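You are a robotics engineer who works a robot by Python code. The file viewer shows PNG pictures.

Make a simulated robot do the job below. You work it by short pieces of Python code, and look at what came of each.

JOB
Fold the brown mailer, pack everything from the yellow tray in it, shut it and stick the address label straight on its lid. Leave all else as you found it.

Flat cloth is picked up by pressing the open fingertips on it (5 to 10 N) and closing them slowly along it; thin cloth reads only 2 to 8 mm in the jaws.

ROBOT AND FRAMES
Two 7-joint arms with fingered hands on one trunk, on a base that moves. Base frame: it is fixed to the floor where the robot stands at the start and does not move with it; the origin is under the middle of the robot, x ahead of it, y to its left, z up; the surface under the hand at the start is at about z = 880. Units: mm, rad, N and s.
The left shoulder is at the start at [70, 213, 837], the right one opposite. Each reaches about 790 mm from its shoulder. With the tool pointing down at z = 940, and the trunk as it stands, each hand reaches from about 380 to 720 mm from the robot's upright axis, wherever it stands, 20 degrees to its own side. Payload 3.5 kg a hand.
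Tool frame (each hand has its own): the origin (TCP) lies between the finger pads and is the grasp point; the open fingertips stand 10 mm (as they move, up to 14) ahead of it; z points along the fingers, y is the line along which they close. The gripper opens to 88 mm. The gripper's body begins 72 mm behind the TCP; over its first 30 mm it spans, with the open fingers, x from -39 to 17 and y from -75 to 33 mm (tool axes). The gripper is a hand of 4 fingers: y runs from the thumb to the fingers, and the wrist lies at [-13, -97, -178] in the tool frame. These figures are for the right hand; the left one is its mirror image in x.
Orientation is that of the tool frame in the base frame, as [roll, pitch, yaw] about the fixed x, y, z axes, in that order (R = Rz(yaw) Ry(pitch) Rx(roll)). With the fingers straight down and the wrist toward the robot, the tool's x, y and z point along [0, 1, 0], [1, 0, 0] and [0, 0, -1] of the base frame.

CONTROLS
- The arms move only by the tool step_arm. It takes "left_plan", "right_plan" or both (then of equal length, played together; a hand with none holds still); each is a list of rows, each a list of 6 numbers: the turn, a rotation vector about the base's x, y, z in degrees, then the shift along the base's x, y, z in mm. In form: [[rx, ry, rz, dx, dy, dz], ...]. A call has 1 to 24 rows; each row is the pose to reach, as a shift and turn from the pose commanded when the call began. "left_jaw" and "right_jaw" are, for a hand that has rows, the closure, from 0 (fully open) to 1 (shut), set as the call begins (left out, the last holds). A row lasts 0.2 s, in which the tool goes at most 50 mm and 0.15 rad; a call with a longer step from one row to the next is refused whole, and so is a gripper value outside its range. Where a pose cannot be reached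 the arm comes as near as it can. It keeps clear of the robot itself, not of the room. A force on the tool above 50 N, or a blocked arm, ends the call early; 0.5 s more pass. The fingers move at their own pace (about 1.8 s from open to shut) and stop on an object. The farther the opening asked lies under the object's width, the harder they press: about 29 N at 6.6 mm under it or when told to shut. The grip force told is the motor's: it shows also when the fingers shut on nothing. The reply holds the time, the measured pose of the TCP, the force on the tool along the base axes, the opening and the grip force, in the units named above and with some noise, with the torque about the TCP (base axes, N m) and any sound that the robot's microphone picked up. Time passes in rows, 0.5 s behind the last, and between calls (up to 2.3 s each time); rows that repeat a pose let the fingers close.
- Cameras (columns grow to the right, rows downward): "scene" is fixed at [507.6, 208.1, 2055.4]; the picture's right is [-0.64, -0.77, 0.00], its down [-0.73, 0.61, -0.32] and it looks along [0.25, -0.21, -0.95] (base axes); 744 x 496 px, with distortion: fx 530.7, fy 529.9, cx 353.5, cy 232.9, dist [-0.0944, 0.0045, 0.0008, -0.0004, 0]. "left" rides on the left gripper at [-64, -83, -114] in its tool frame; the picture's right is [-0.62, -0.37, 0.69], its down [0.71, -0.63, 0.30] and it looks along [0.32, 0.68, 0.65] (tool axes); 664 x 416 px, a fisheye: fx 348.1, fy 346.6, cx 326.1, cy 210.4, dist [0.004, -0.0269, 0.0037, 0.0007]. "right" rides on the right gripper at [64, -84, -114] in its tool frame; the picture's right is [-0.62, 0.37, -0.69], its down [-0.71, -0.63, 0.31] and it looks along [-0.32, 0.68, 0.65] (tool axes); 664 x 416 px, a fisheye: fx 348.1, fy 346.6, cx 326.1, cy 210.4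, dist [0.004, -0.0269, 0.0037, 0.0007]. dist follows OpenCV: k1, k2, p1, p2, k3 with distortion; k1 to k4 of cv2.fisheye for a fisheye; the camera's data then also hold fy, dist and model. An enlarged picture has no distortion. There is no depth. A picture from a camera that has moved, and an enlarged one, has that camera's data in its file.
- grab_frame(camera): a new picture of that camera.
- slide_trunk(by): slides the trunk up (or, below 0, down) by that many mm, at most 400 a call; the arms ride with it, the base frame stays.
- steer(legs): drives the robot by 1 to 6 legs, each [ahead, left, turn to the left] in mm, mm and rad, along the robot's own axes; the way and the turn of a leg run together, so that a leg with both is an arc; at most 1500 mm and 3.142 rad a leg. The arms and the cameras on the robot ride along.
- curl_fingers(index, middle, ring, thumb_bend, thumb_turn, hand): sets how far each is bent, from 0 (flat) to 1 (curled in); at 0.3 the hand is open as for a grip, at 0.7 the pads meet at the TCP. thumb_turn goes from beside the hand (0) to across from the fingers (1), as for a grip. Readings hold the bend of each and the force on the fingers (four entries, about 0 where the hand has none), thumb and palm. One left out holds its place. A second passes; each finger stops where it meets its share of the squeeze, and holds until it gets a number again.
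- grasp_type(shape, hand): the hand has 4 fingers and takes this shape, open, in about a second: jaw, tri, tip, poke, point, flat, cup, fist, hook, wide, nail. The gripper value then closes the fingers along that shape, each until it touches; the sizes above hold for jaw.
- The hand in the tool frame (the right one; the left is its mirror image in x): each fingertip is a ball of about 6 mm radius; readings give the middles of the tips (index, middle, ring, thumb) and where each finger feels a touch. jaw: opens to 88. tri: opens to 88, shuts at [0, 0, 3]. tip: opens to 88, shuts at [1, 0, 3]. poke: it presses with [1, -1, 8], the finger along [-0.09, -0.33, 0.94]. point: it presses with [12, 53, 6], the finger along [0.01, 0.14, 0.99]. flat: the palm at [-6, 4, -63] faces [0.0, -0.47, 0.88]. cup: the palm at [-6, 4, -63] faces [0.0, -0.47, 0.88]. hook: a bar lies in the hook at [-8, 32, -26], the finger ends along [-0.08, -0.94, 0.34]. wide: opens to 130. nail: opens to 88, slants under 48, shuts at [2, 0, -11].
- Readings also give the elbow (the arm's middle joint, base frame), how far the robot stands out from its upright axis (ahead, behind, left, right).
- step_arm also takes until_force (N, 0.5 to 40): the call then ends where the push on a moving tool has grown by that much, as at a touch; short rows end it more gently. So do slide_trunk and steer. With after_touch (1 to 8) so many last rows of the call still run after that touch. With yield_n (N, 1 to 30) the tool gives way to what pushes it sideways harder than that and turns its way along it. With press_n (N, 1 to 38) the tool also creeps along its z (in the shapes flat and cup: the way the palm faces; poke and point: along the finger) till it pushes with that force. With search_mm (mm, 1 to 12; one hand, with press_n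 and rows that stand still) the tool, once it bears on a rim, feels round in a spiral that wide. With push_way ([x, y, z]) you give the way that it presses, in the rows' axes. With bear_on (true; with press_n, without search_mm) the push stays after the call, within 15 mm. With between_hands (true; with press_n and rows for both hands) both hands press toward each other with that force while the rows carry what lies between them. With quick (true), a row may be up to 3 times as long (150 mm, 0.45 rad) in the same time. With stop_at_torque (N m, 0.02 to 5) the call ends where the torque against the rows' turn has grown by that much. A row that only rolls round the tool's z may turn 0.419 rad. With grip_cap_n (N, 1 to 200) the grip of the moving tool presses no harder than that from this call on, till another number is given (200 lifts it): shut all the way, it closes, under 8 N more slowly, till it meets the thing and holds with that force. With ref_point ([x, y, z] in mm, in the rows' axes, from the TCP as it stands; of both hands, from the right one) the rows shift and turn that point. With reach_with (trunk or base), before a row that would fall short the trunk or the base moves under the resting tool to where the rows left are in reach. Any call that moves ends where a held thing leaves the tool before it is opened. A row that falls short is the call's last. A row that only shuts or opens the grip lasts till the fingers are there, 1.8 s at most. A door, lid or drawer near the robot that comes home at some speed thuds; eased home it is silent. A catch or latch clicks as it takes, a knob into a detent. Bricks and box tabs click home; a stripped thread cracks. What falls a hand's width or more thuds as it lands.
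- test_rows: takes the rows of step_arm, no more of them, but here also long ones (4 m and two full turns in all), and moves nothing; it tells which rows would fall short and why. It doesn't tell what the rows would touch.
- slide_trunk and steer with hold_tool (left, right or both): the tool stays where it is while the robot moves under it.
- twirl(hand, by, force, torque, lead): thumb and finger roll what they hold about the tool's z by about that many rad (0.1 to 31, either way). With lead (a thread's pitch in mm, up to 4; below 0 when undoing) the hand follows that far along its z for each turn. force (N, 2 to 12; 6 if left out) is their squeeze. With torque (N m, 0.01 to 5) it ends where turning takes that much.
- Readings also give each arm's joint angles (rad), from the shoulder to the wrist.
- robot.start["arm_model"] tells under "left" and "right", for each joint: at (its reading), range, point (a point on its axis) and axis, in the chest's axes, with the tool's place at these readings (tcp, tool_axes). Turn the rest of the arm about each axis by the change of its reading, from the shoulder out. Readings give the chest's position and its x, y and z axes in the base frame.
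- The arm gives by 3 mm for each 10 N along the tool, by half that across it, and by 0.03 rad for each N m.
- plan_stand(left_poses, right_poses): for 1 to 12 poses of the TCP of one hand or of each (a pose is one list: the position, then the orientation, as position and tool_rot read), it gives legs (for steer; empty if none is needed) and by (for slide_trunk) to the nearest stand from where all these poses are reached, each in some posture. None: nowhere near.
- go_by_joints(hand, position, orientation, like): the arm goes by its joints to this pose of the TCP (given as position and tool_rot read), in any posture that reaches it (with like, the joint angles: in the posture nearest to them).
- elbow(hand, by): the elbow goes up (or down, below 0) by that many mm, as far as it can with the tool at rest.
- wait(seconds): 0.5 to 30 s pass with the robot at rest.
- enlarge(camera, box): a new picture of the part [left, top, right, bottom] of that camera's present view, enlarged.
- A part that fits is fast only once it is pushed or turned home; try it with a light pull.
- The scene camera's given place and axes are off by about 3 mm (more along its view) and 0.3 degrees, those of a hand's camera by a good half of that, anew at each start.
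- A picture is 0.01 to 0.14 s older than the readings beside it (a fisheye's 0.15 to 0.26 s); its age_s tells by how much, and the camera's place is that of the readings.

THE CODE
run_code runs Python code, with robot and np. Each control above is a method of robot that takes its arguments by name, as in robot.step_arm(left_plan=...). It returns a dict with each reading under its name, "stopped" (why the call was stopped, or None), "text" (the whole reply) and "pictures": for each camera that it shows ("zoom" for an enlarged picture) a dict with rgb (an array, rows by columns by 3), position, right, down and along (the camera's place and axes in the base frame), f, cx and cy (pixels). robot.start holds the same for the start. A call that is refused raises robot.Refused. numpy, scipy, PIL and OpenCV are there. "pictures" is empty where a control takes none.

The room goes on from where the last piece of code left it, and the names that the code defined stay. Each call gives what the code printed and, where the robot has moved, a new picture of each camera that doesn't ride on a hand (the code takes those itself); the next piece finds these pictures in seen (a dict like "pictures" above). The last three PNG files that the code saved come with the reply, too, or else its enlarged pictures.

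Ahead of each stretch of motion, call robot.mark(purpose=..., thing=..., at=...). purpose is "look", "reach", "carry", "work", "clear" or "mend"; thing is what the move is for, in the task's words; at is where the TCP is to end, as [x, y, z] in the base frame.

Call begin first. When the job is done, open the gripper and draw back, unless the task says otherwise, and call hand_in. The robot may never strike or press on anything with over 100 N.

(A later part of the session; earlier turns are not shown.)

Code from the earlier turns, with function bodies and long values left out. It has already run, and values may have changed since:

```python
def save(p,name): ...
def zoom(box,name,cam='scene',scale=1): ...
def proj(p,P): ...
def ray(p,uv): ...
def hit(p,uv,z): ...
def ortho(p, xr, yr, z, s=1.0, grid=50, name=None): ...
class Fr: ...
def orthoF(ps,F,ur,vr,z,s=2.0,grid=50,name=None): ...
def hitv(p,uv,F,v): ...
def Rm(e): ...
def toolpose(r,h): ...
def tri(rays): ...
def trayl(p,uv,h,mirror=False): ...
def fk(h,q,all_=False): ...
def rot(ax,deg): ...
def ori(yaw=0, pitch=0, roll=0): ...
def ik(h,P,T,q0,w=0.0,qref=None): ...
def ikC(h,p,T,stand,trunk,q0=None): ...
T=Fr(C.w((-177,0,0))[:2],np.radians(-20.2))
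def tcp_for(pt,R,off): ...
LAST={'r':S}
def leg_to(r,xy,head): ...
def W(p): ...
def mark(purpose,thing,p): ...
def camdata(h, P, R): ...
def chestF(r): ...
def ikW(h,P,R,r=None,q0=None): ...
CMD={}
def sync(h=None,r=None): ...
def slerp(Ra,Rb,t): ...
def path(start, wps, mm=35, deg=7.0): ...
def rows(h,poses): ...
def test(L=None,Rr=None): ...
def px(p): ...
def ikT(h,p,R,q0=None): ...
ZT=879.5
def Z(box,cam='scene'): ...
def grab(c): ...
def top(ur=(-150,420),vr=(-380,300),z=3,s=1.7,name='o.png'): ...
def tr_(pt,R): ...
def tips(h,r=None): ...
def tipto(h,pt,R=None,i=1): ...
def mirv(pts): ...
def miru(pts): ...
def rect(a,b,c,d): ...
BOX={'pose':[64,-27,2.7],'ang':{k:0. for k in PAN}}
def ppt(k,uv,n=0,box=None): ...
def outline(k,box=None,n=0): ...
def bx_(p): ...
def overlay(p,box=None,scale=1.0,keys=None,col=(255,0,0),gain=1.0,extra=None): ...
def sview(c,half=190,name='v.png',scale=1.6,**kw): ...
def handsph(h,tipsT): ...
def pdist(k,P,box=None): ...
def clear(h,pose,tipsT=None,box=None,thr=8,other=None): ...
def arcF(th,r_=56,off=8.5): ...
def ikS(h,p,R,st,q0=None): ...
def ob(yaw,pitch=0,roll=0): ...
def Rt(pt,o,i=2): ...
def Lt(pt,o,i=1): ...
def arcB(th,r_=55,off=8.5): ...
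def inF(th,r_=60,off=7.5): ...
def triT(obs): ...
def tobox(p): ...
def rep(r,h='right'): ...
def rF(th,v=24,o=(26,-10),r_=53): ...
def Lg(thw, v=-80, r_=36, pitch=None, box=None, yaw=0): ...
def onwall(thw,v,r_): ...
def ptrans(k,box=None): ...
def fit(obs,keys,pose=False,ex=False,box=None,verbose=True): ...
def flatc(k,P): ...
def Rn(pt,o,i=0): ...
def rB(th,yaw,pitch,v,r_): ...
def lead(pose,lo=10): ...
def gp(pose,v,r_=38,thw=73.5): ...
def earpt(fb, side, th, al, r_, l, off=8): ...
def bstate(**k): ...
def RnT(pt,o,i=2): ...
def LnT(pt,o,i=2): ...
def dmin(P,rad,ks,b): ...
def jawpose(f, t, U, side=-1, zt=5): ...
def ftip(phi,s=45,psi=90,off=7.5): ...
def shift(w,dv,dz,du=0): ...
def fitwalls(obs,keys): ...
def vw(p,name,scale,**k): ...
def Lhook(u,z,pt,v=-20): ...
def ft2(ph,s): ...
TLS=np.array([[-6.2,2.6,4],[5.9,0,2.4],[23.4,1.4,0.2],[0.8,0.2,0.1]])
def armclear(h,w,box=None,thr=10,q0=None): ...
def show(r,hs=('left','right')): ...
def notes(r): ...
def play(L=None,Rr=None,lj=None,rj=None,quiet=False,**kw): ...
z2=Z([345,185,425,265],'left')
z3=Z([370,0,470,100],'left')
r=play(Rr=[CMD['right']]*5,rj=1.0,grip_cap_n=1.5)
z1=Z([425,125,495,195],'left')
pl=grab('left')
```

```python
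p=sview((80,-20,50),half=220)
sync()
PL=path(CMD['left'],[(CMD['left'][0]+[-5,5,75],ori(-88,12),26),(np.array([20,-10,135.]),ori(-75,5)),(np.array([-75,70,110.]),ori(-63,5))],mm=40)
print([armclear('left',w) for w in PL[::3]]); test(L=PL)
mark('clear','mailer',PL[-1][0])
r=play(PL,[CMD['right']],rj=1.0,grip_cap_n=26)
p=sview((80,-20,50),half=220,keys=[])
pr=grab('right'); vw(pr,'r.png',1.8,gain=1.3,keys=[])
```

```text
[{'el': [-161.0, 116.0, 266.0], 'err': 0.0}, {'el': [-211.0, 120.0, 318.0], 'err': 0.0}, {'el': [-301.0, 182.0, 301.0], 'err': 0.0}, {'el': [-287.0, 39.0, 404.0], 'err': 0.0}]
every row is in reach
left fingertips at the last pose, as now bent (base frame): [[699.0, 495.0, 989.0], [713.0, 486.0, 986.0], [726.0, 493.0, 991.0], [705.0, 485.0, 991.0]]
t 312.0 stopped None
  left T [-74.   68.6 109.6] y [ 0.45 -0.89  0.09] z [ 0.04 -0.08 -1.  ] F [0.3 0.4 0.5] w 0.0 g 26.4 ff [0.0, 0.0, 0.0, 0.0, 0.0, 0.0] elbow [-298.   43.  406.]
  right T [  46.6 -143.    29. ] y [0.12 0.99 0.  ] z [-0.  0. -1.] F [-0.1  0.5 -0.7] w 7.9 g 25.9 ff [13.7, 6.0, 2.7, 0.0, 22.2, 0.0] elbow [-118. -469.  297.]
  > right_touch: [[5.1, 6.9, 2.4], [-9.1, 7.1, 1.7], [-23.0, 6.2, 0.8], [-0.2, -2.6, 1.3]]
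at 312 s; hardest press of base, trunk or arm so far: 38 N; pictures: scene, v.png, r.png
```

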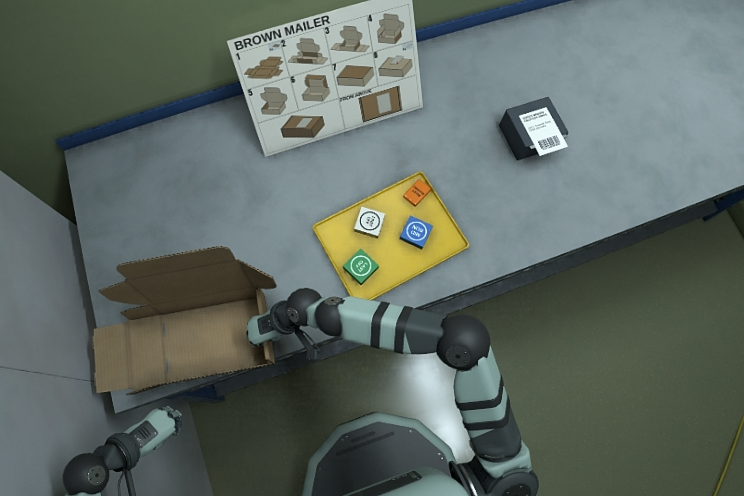

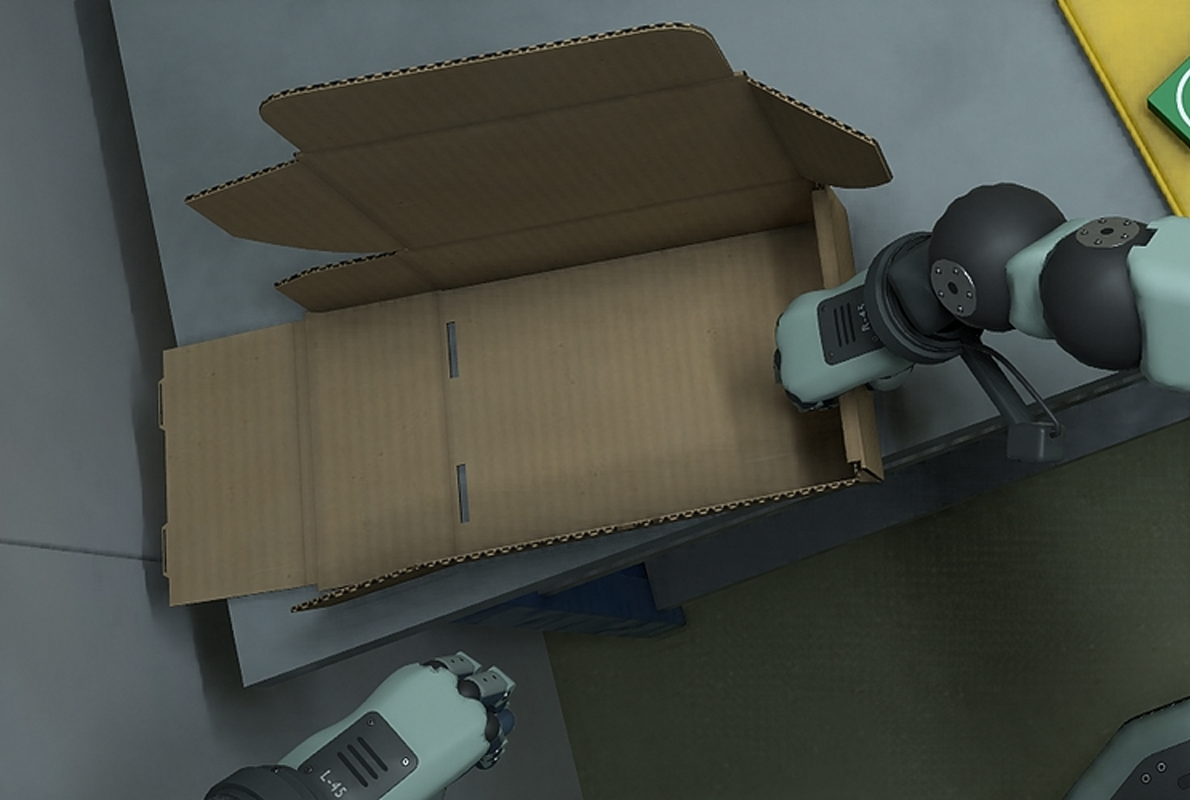

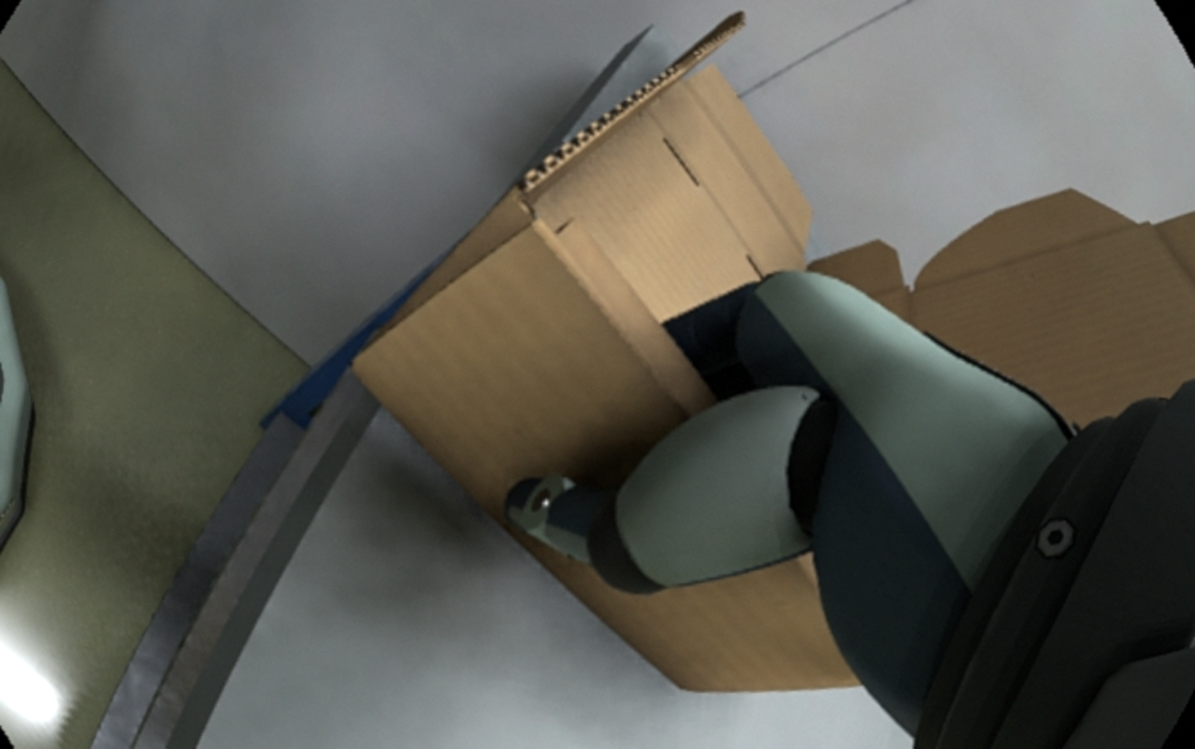

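```python
obs=[(p,'iL',(70.5,274.5),np.array((164,352))/1.6),(p,'iL',(-70.5,274.5),np.array((171,605))/1.6),(p,'oL',(-78,194.5),np.array((318,589))/1.6),(p,'oR',(-78,-118.5),np.array((881,479))/1.6),(p,'F',(-151.5,-115.5),np.array((859,481))/1.6),(p,'dL',(271,173),np.array((186,201))/1.6),(p,'lid',(300.5,108),np.array((296,155))/1.6),(p,'lid',(300.5,-108),np.array((743,73))/1.6),(p,'lid',(151.5,108),np.array((407,250))/1.6),(p,'eBL',(133.5,188),np.array((276,286))/1.6),(p,'eFL',(-133.5,188),np.array((292,608))/1.6),(p,'base',(76.5,118.5),np.array((438,291))/1.6),(p,'dR',(271,-173),np.array((873,140))/1.6)]
BOX['ang'].update(oR=90,iR=90,sR=90,eFR=90,eBR=90)
fit(obs,['F','B','lid','dR','eFL'],pose=True)
def carry(w,b0,b1):
    R=rot('z',b1[2]-b0[2]); return (R@(w[0]-[b0[0],b0[1],0])+[b1[0],b1[1],0],R@w[1])
sync('right'); b0=list(BOX['pose']); b1=[113,-177,17]
wE=carry(CMD['right'],b0,b1); wE=(wE[0]+[0,0,0.5],wE[1]); print(wE[0])
PR=path(CMD['right'],[wE],mm=12,deg=2); PR=[CMD['right']]*0+PR; print(len(PR)); test(Rr=PR)
mark('carry','mailer (slide clear of the partition)',wE[0])
r=play(Rr=PR); BOX['pose']=b1
p=sview((100,-130,50),half=240)
```

```text
{'F': 83.8, 'B': 84.7, 'lid': -1.3, 'dR': 32.7, 'eFL': -6.3} [ 85.6 -31.1  -8.8] dz,pitch,roll(right up) [0 0 0] res mm [ 0.4 -0.3  0.9 -0.2  1.   0.6  0.5  0.4 -0.7  0.1 -0.4 -0.3 -1.1  0.1  0.  -0.   0.8 -0.1 -1.1  0.2 -0.4  0.1 -0.2 -0.7  0.3  0.1]
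[ 126.59 -294.69   29.5 ]
15
every row is in reach
right fingertips at the last pose, as now bent (base frame): [[764.0, 88.0, 905.0], [778.0, 87.0, 906.0], [792.0, 87.0, 908.0], [767.0, 71.0, 906.0]]
   dev right [ 2.4 -1.7 -0.6]
t 315.5 stopped None
  right T [ 129.  -296.4   28.9] y [-0.32  0.95 -0.  ] z [-0. -0. -1.] F [-0.5 -0.3  0.1] w 6.8 g 26.7 ff [14.4, 5.8, 1.4, 0.0, 21.9, 0.0] elbow [ -95. -502.  265.]
  > right_touch: [[6.2, 7.1, 3.3], [-7.5, 6.1, 2.8], [-22.6, 4.9, -2.1], [0.8, -3.3, 1.7]]
at 315 s; hardest press of base, trunk or arm so far: 38 N; pictures: scene, v.png
```

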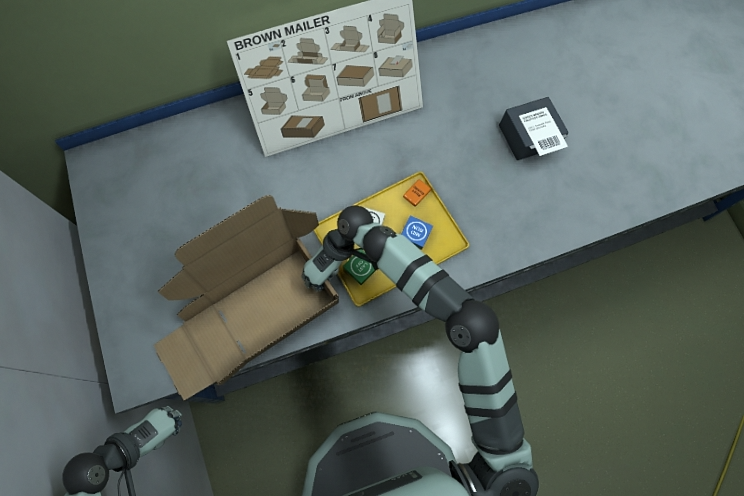

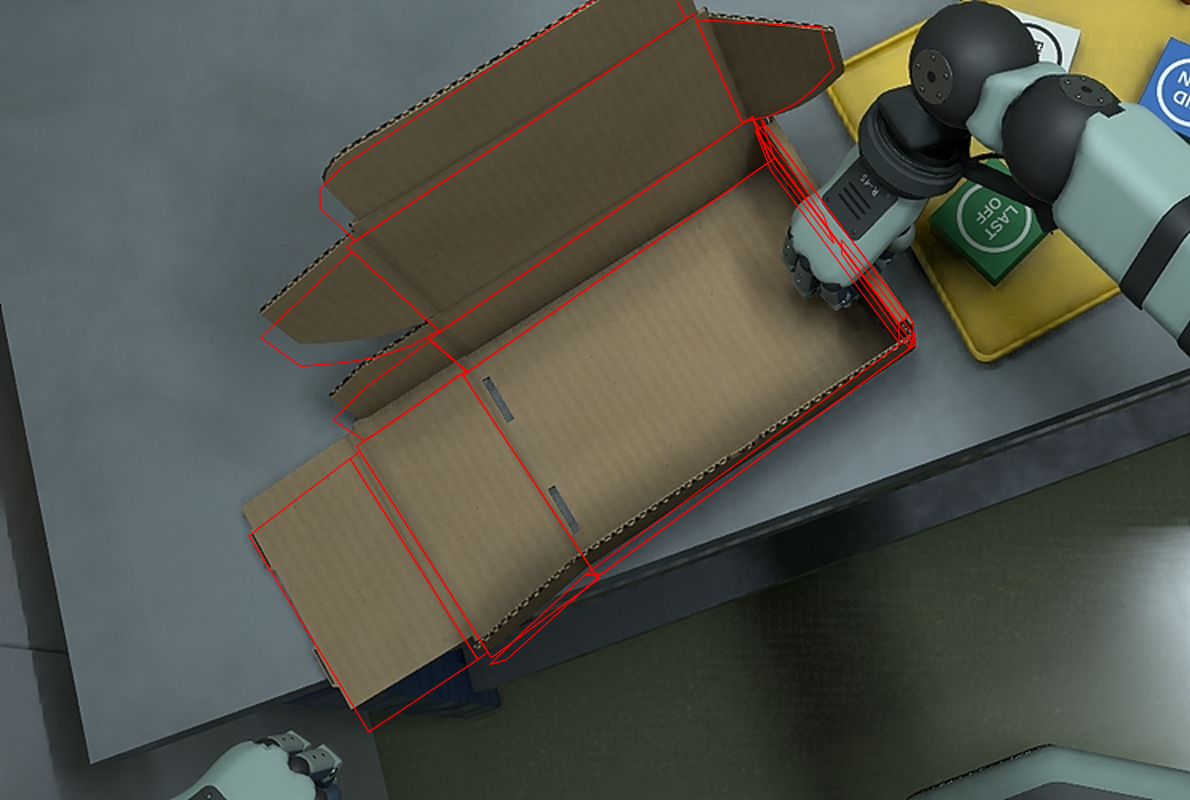

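```python
obs=[(p,'iL',(70.5,274.5),np.array((243,511))/1.6),(p,'iL',(-70.5,274.5),np.array((354,708))/1.6),(p,'oR',(-78,-118.5),np.array((916,345))/1.6),(p,'dL',(271,173),np.array((261,311))/1.6),(p,'lid',(151.5,108),np.array((433,319))/1.6),(p,'eBL',(133.5,188),np.array((331,395))/1.6),(p,'eFL',(-133.5,188),np.array((476,648))/1.6),(p,'base',(76.5,118.5),np.array((462,358))/1.6),(p,'lid',(300.5,-108),np.array((702,10))/1.6),(p,'oL',(78,194.5),np.array((352,428))/1.6)]
fit(obs,['F','B','lid'],pose=True)
sync('right'); b0=list(BOX['pose']); du=-15.5-bx_((-78,183,0))[0]; print(du)
wE=(CMD['right'][0]+[du,1,0],CMD['right'][1])
r=play(Rr=path(CMD['right'],[wE],mm=5),quiet=True); BOX['pose']=[b0[0]+du,b0[1]+1,b0[2]]
p=sview((100,-130,50),half=240)
pl=grab('left'); vw(pl,'l.png',1.8,gain=1.2)
```

```text
{'F': 83.8, 'B': 83.8, 'lid': 0.5} [ 118.  -177.6   14.8] dz,pitch,roll(right up) [0 0 0] res mm [ 0.1 -0.7  0.3  1.3 -1.6  1.2 -0.9  2.   3.3 -3.9 -0.9  1.4  0.3 -0.2 -0.3  0.2  0.1 -1.1  0.7 -1.8]
-11.231313879107475
at 317 s; hardest press of base, trunk or arm so far: 38 N; pictures: scene, v.png, l.png
```

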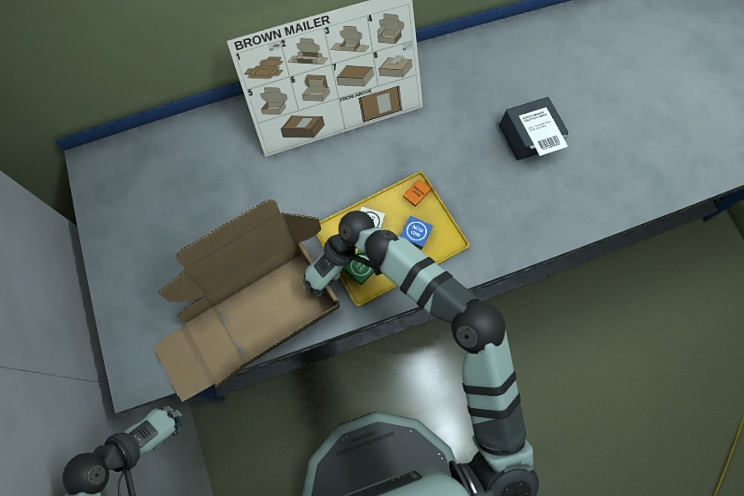

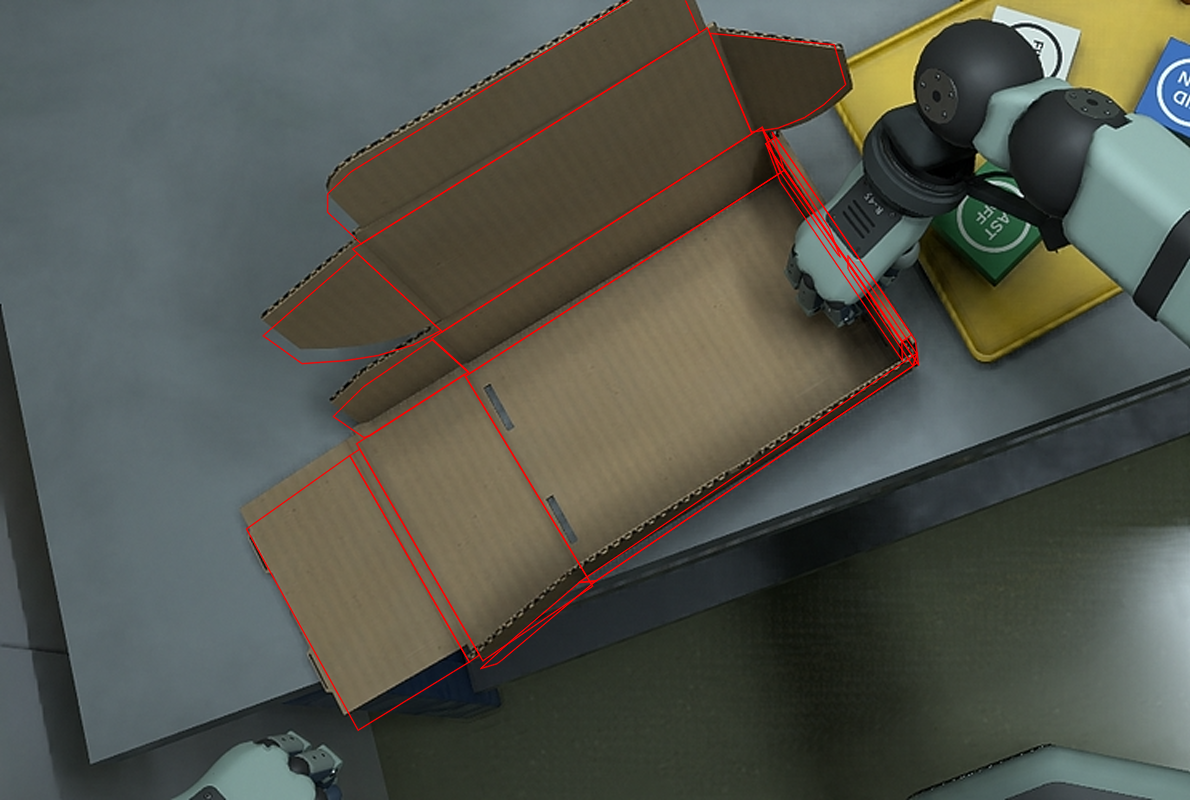

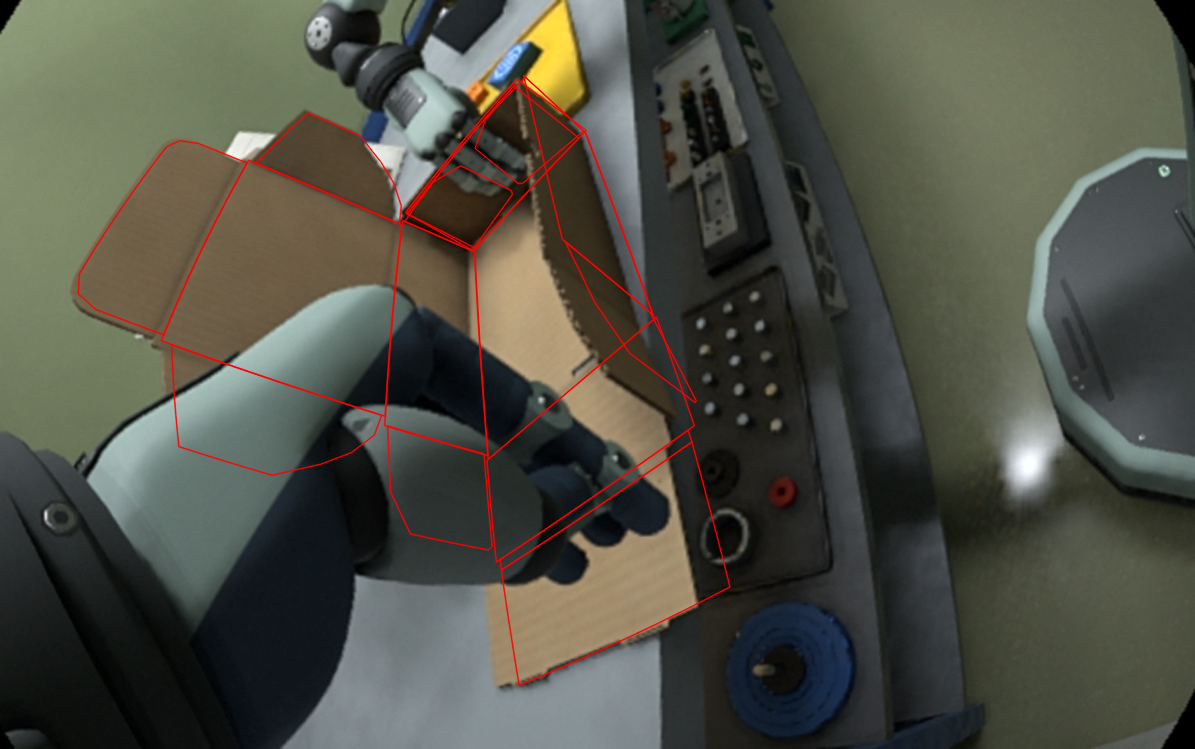

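```python
w=(CMD['right'][0]+[0,0,1],rot('z',2.8)@CMD['right'][1])
r=play(Rr=path(CMD['right'],[w],deg=1),quiet=True)
p=sview((100,-130,50),half=240,keys=[])
pl=grab('left'); vw(pl,'l.png',1.8,gain=1.2,keys=[])
```

```text
dev right [-2.   1.4 -1.2]
at 318 s; hardest press of base, trunk or arm so far: 38 N; pictures: scene, v.png, l.png
```

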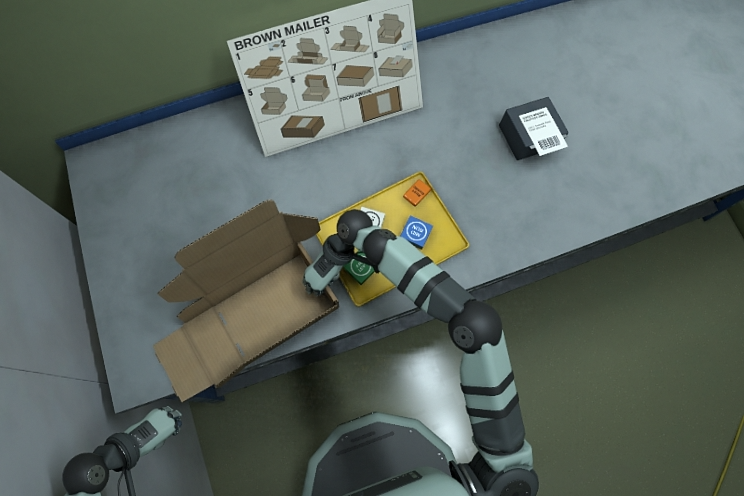

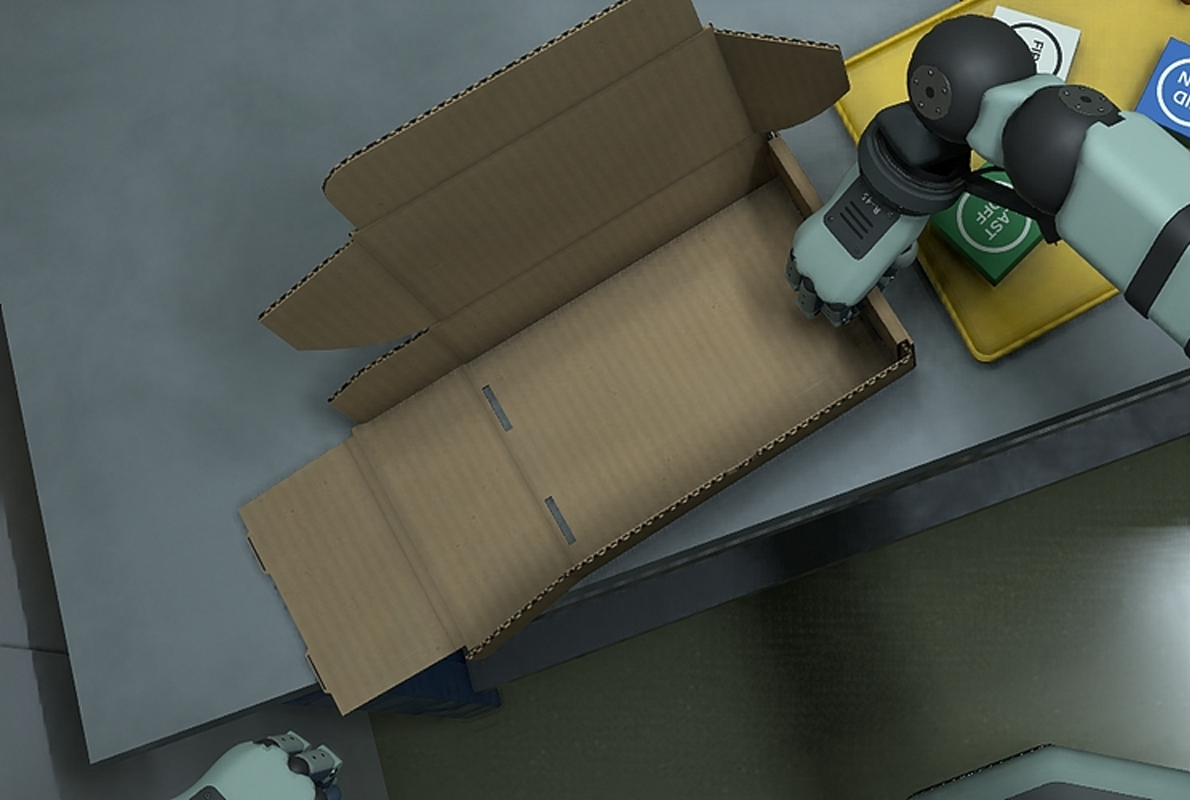

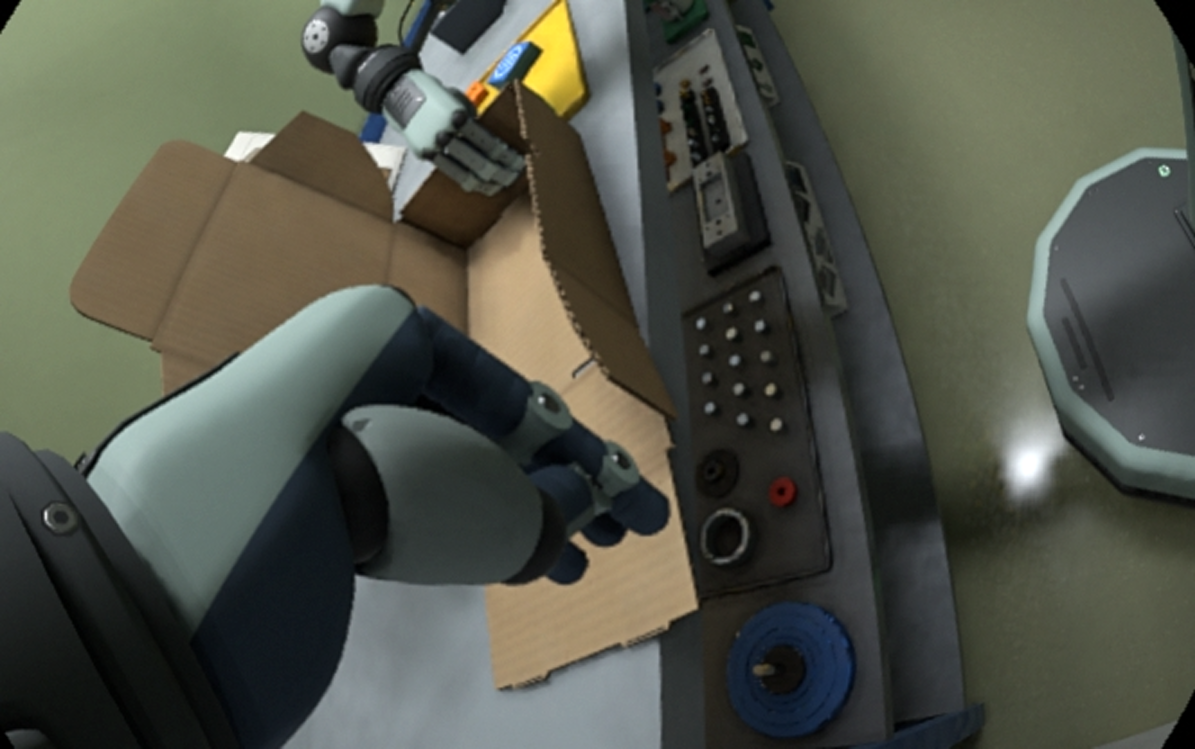

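```python
def fitL(p,pl,pts):
    ks=[('iL',(70.5,274.5)),('iL',(-70.5,274.5)),('oR',(-78,-118.5)),('base',(76.5,118.5)),('oL',(78,194.5)),('iL',(70.5,274.5)),('iL',(-70.5,274.5)),('oL',(-78,194.5))]
    obs=[((p if i<5 else pl),k,q,np.array(uv)/(1.6 if i<5 else 1.8)) for i,((k,q),uv) in enumerate(zip(ks,pts)) if uv]
    return fit(obs,[],pose=True)
fitL(p,pl,[(239,511),(343,715),(916,364),(462,366),(352,430),(497,688),(698,606),(677,447)]); print(bx_((-78,183,0)),bx_((-78,194,0)))
w=(CMD['right'][0]+[-8,7,0],CMD['right'][1])
r=play(Rr=path(CMD['right'],[w],mm=4),quiet=True)
p=sview((100,-130,50),half=240,keys=[])
pl=grab('left'); vw(pl,'l.png',1.8,gain=1.2,keys=[])
```

```text
{} [ 110.4 -174.8   13. ] dz,pitch,roll(right up) [0 0 0] res mm [-0.5 -1.1 -0.3 -0.8 -1.8  1.8 -0.8 -1.3 -1.  -1.4  4.1 -0.7  3.8 -0.8  1.  -2.7]
[ -6.85 -14.11   0.  ] [-9.33 -3.39  0.  ]
   dev right [-2.4  1.8 -1.9]
at 319 s; hardest press of base, trunk or arm so far: 38 N; pictures: scene, v.png, l.png
```

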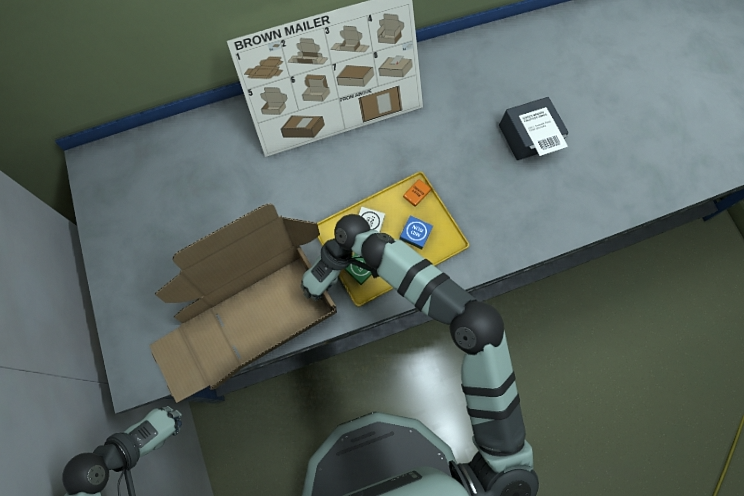

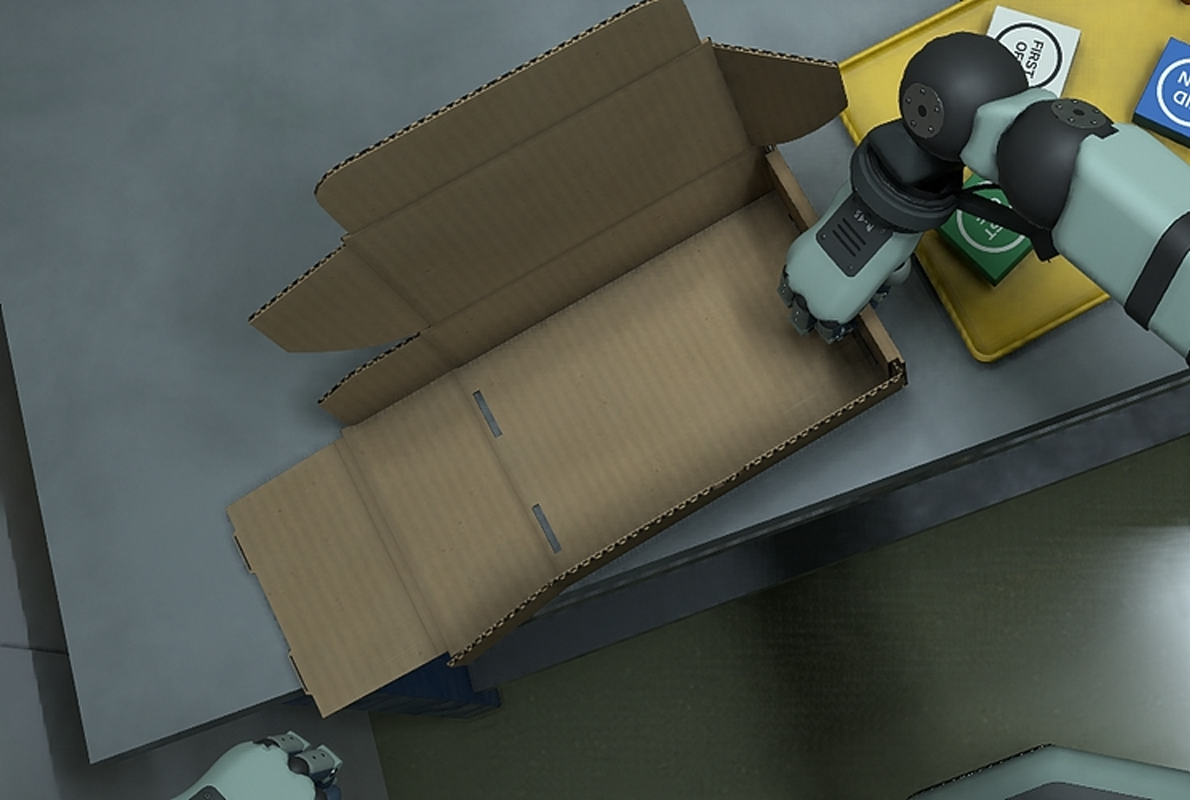

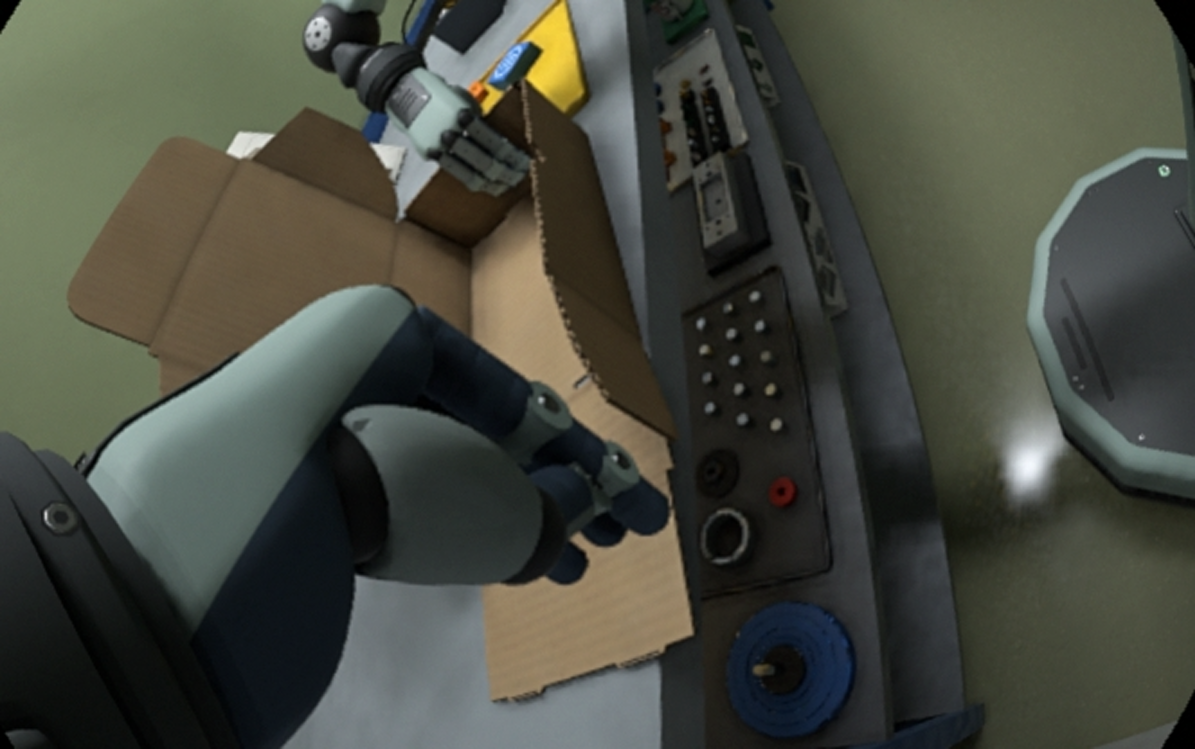

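```python
for nm,uv,z in (('edge',(661,690),0),('edge',(662,748),0),('edge',(648,325),0),('inner corner',(694,634),1.5),('outer corner',(675,468),1.5),('inner back',(491,701),1.5)):
    print(nm,(T.l(hit(pl,np.array(uv)/1.8,ZT+z))).round(1))
for nm,uv,z in (('edge',(200,725),0),('edge',(640,577),0),('edge',(1000,430),0),('inner corner',(324,717),1.5),('inner back',(226,511),1.5)):
    print(nm,(T.l(hit(p,np.array(uv)/1.6,ZT+z))).round(1))
z1=Z([335,215,415,295],'left'); vw(z1,'l.png',1.2,gain=2,keys=[])
fitL(p,pl,[(226,511),(324,717),(907,383),(454,371),(343,432),(491,701),(694,634),(675,468)]); print(bx_((-78,183,0)),bx_((-78,194,0)),bx_((-71,262,0)))
```

```text
edge [  6.8 111.8 879.5]
edge [  6.4 138.2 879.5]
edge [  8.  -80.3 879.5]
inner corner [-12.8  88.7 881. ]
outer corner [ -6.1   9.9 881. ]
inner back [129.2 117.  881. ]
edge [  2.2 157.8 879.5]
edge [  -3.8 -110.5  879.5]
edge [   6.  -345.5  879.5]
inner corner [-18.2  87.5 881. ]
inner back [118.8 115.8 881. ]
{} [ 105.2 -167.4   11.3] dz,pitch,roll(right up) [0 0 0] res mm [-0.2 -2.  -0.7 -0.5 -1.6  1.5 -1.2 -1.3 -1.9 -1.5  5.3 -1.2  4.  -1.3  2.5 -2.6]
[-7.12 -3.25  0.  ] [-9.27  7.54  0.  ] [-15.71  75.59   0.  ]
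at 319 s; hardest press of base, trunk or arm so far: 38 N; pictures: l.png
```

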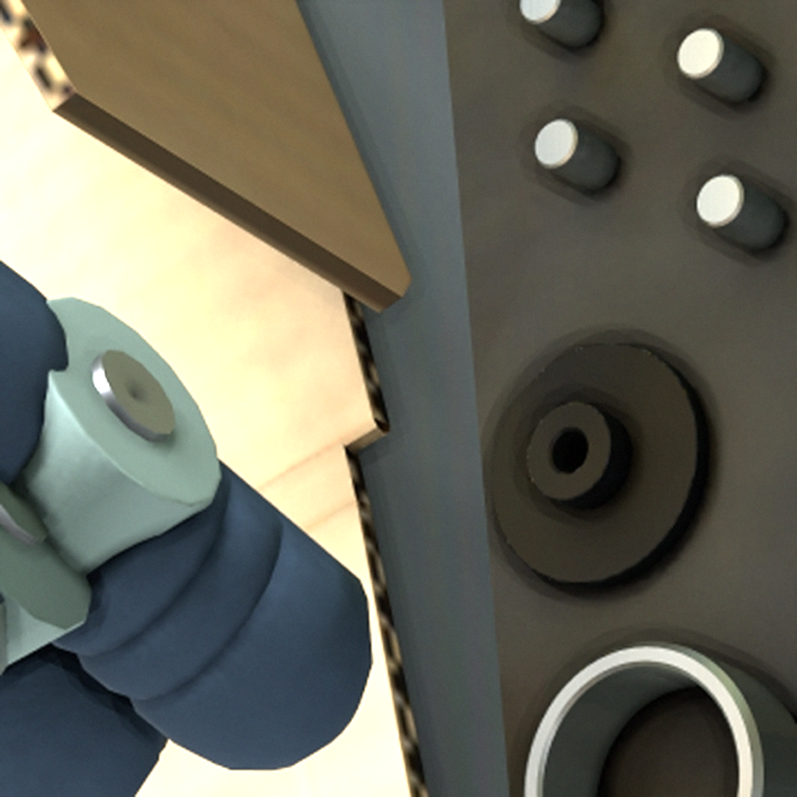

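```python
BOX['pose']=[106.5,-167.5,11.3]; BOX['ang'].update(F=84,B=84,lid=0,dR=33)
TRS=TLS*[-1,1,1]; cR,radR,nmR=handsph('right',TRS)
res=[]
for u in (-5,10):
  for v in (150,158):
    for yw in (15,25,35,45):
      for pt in (0,10):
          w=(bx_((u,v,13)),ob(yw,pt)); P=cR@w[1].T+w[0]
          d=dmin(P,radR,['eFL','eBL','F','B','dL','lid'],BOX); q,e,pts=ikT('right',*w,q0=np.array([2.2,0.0,0.9,1.3,0.3,-0.3,-0.3]))
          ph=60
          while ph<125 and dmin(P,radR,['iL'],bstate(sL=ph))>1: ph+=5
          res.append((round(e),ph-5,round(d),u,v,yw,pt,q.round(2).tolist()))
for x in sorted(res,key=lambda x:(x[0]>0,-x[1]))[:16]: print(x)
```

```text
(0, 105, 13, -5, 150, 25, 10, [2.05, -0.36, 1.3, 1.15, 0.86, 0.09, -0.56])
(0, 105, 15, -5, 150, 35, 10, [2.21, -0.36, 1.01, 1.23, 0.48, -0.11, -0.46])
(0, 105, 20, -5, 150, 45, 10, [2.2, -0.33, 0.93, 1.22, 0.28, -0.2, -0.57])
(0, 105, 18, 10, 150, 25, 10, [1.87, -0.36, 1.55, 0.99, 1.0, 0.26, -0.85])
(0, 105, 23, 10, 150, 35, 10, [2.13, -0.36, 1.07, 1.13, 0.54, -0.12, -0.57])
(0, 105, 27, 10, 150, 45, 10, [2.18, -0.36, 0.89, 1.14, 0.26, -0.26, -0.58])
(0, 95, 13, -5, 158, 25, 10, [1.83, -0.36, 1.63, 1.04, 1.06, 0.35, -0.85])
(0, 95, 15, -5, 158, 35, 10, [2.15, -0.36, 1.1, 1.19, 0.57, -0.09, -0.55])
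(0, 95, 20, -5, 158, 45, 10, [2.2, -0.36, 0.92, 1.2, 0.28, -0.22, -0.55])
(0, 95, 23, 10, 158, 35, 10, [2.05, -0.36, 1.19, 1.07, 0.66, -0.07, -0.7])
(0, 95, 27, 10, 158, 45, 10, [2.13, -0.36, 0.98, 1.09, 0.35, -0.25, -0.66])
(9, 105, 13, -5, 150, 15, 10, [1.8, -0.36, 1.68, 1.07, 1.17, 0.49, -0.69])
(12, 105, 16, 10, 150, 15, 10, [1.77, -0.36, 1.7, 1.02, 1.13, 0.51, -0.78])
(26, 100, 30, -5, 150, 15, 0, [1.89, -0.36, 1.59, 1.0, 1.15, 0.22, -0.67])
(17, 100, 30, -5, 150, 25, 0, [1.91, -0.36, 1.54, 0.97, 1.08, 0.09, -0.82])
(10, 100, 34, -5, 150, 35, 0, [1.94, -0.36, 1.46, 0.94, 0.98, -0.07, -0.95])
at 319 s; hardest press of base, trunk or arm so far: 38 N; pictures: none, as the robot has not moved
```

```python
sync()
gR=bx_((0,152,0)); RRg=ob(42,10)
W0=LnT((-7,77,-19),(-55,10))
PL=path(CMD['left'],[LnT((-45,100,20),(-55,10)),LnT((-30,88,-18),(-55,10)),(W0[0],W0[1],12)],mm=25)
pR,RR=CMD['right']
PR=path(CMD['right'],[(pR+[0,0,2],RR),(pR+[0,2,40],RR,20),(pR+[-4,8,90],RR,28),(bx_((-10,20,125)),ob(62,6)),(gR+[-3,-8,100],RRg),(gR+[0,0,45],RRg,28),(gR+[0,0,17],RRg,14)],mm=40)
print([clear('right',w,TRS,thr=6) for w in PR[4:]]); print([armclear('left',w) for w in PL[-1:]])
test(PL,PR)
mark('reach','left side panel of the mailer',gR+[0,0,12])
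r=robot.curl_fingers(index=0,middle=0,ring=0,thumb_bend=1,hand='left'); show(r,['left'])
r=play(Rr=[CMD['right']]*2+PR[:5],rj=0.62,quiet=True)
r=play(PL,PR[5:],rj=1.0); print(r['left_fingertips'],tips('left'))
p=sview((60,-60,30),half=240,extra=list(tips('left')))
pl=grab('left'); vw(pl,'l.png',1.8,gain=1.4,extra=list(tips('left')))
```

```text
[{}, {}, {}, {}, {}, {}, {}, {}, {}, {}, {}, {}, {}, {}, {'oL:idx': 5, 'oL:mid': 6}]
[{'el': [-231.0, 127.0, 326.0], 'err': 0.0}]
every row is in reach
left fingertips at the last pose, as now bent (base frame): [[718.0, 546.0, 826.0], [732.0, 542.0, 824.0], [745.0, 549.0, 828.0], [727.0, 532.0, 832.0]]
right fingertips at the last pose, as now bent (base frame): [[825.0, 362.0, 897.0], [830.0, 351.0, 898.0], [836.0, 339.0, 901.0], [812.0, 351.0, 896.0]]
t 319.8 stopped None
  left T [-74.4  68.1 110.7] y [ 0.45 -0.89  0.09] z [ 0.04 -0.08 -1.  ] F [-0.6 -0.1 -0.2] w 7.6 g 0.0 ff [0.0, 0.0, 0.1, 0.1, 0.0, 0.0] elbow [-298.   43.  404.]
  > right_touch: [[4.0, 8.3, 3.4], [-7.8, 5.5, 1.8], [-21.7, 3.6, -1.1], [-0.5, -2.2, 1.3]]
t 325.3 stopped stopped in row 6 (left hand): the arm was blocked (forearm on something outside); the commanded pose is now the measured one
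  left T [-97.4 104.7  32.7] y [ 0.53 -0.84  0.14] z [ 0.08 -0.12 -0.99] F [-0.2 -0.1  0.2] w 9.1 g 0.1 ff [0.0, 0.1, 0.0, 0.0, 0.0, 0.0] elbow [-274.   79.  384.]
  right T [  96.5 -183.6  122.8] y [0.11 0.99 0.08] z [ 0.02  0.07 -1.  ] F [-0.2 -0.2  0.6] w 0.1 g 3.2 ff [0.1, 0.0, 0.0, 0.1, 0.1, 0.0] elbow [-129. -488.  312.]
  !! the left forearm leant on something, up to 40 N
  !! stopped in row 6 (left hand): the arm was blocked (forearm on something outside); the commanded pose is now the measured one
[[-6.8, 25.3, 7.0], [8.4, 88.6, -17.5], [27.9, 82.0, -19.6], [0.8, 24.8, -16.0]] [[-89.3  79.1  29.4]
 [-45.1  37.   62.7]
 [-32.2  53.1  63.9]
 [-84.9  86.3  52.1]]
at 326 s; hardest press of base, trunk or arm so far: 39 N; pictures: scene, v.png, l.png
```

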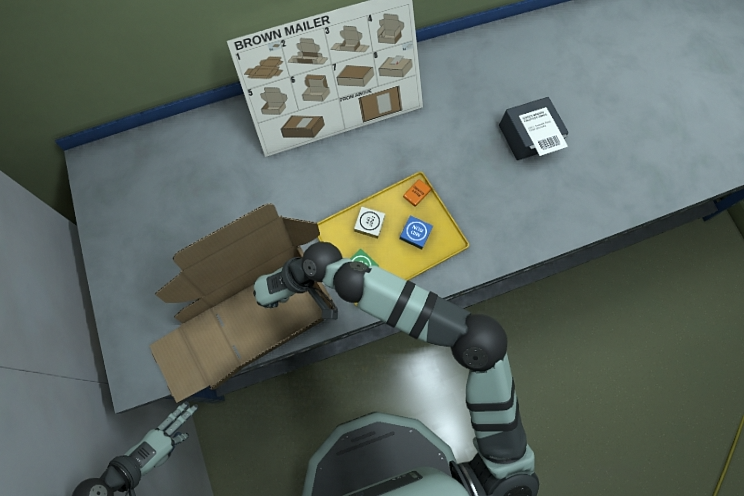

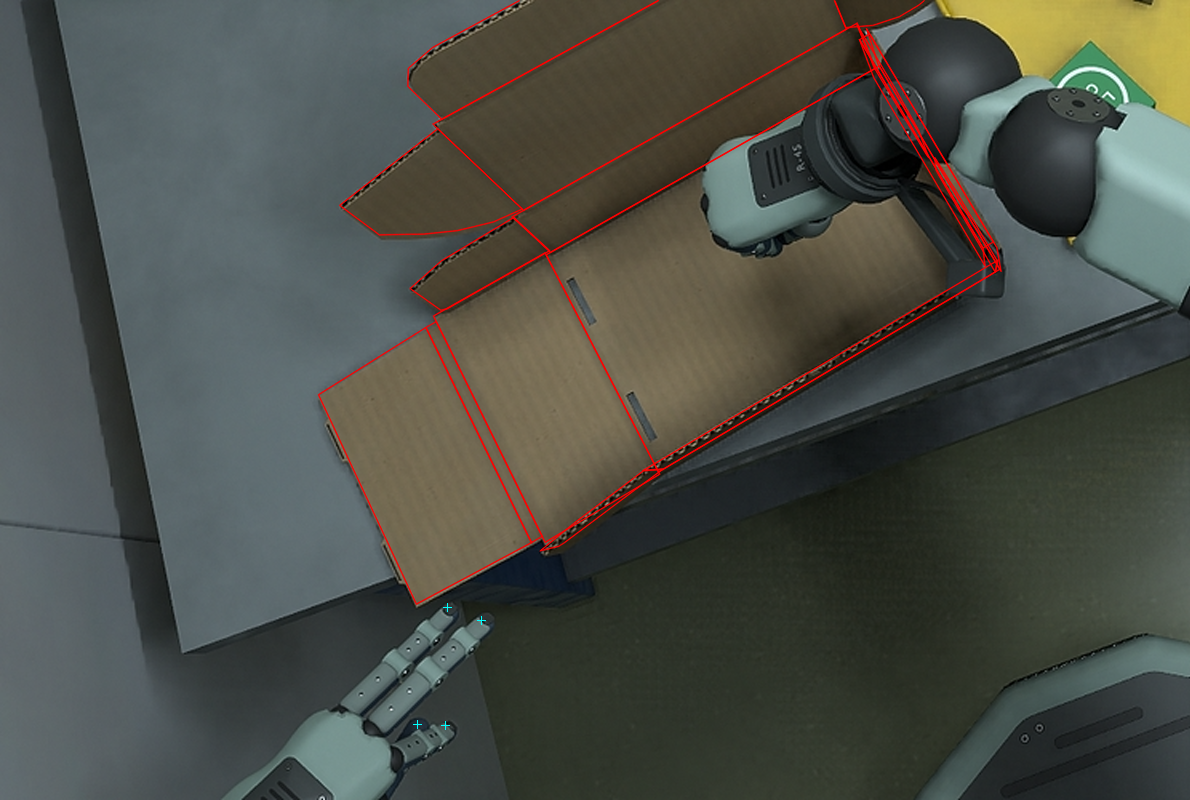

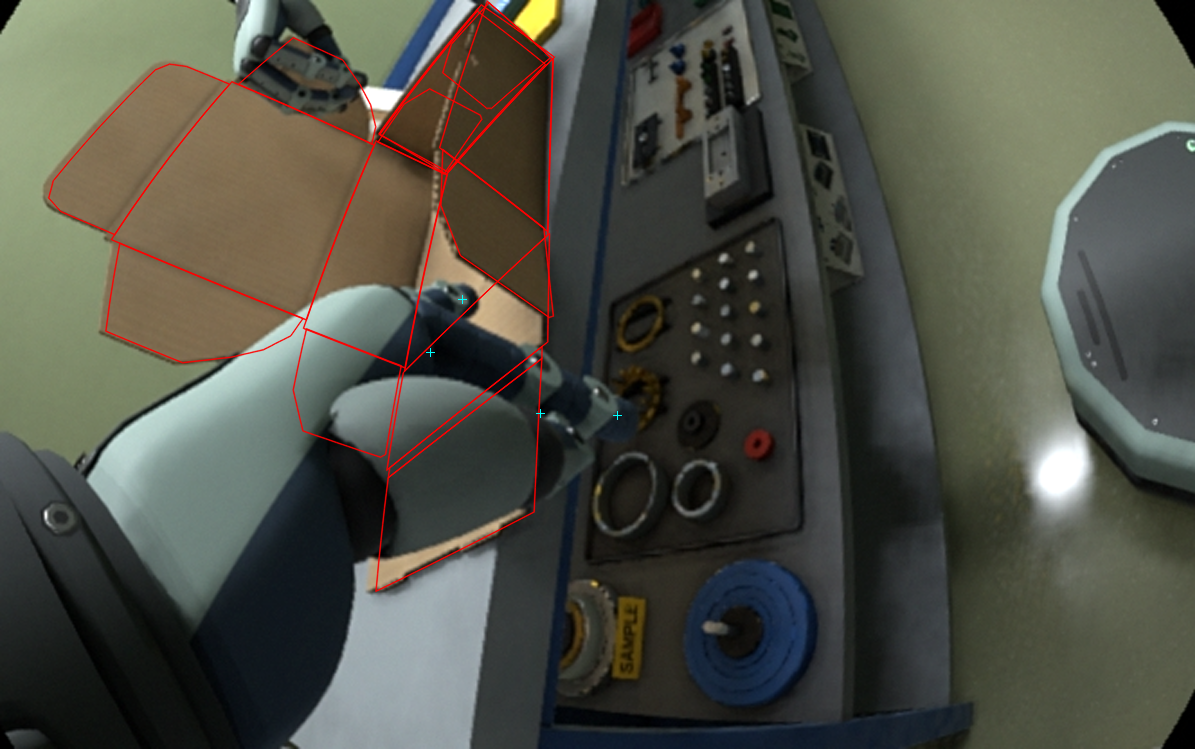

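```python
sc=grab('scene'); z1=Z([0,340,234,496]); vw(z1,'v.png',1.6,gain=1.6,keys=[])
for uv in ((188,420),(200,460),(211,494)):
    print(uv,T.l(hit(sc,uv,0)).round(0))
q,e,pts=ikT('left',*CMD['left']); print(pts.round(0))
pr=grab('right'); vw(pr,'r.png',1.8,gain=1.2,keys=[])
print(T.l(sc['position']))
```

```text
(188, 420) [ 13. 327.   0.]
(200, 460) [-138.  322.    0.]
(211, 494) [-263.  316.    0.]
[[-363. -121.  134.]
 [-363.  -54.  134.]
 [-338.  -21.  212.]
 [-270.   79.  382.]
 [-216.  227.  224.]
 [-151.  214.  195.]
 [-131.  181.  156.]]
[-160.73 -264.59 2055.4 ]
at 329 s; hardest press of base, trunk or arm so far: 39 N; pictures: v.png, r.png
```

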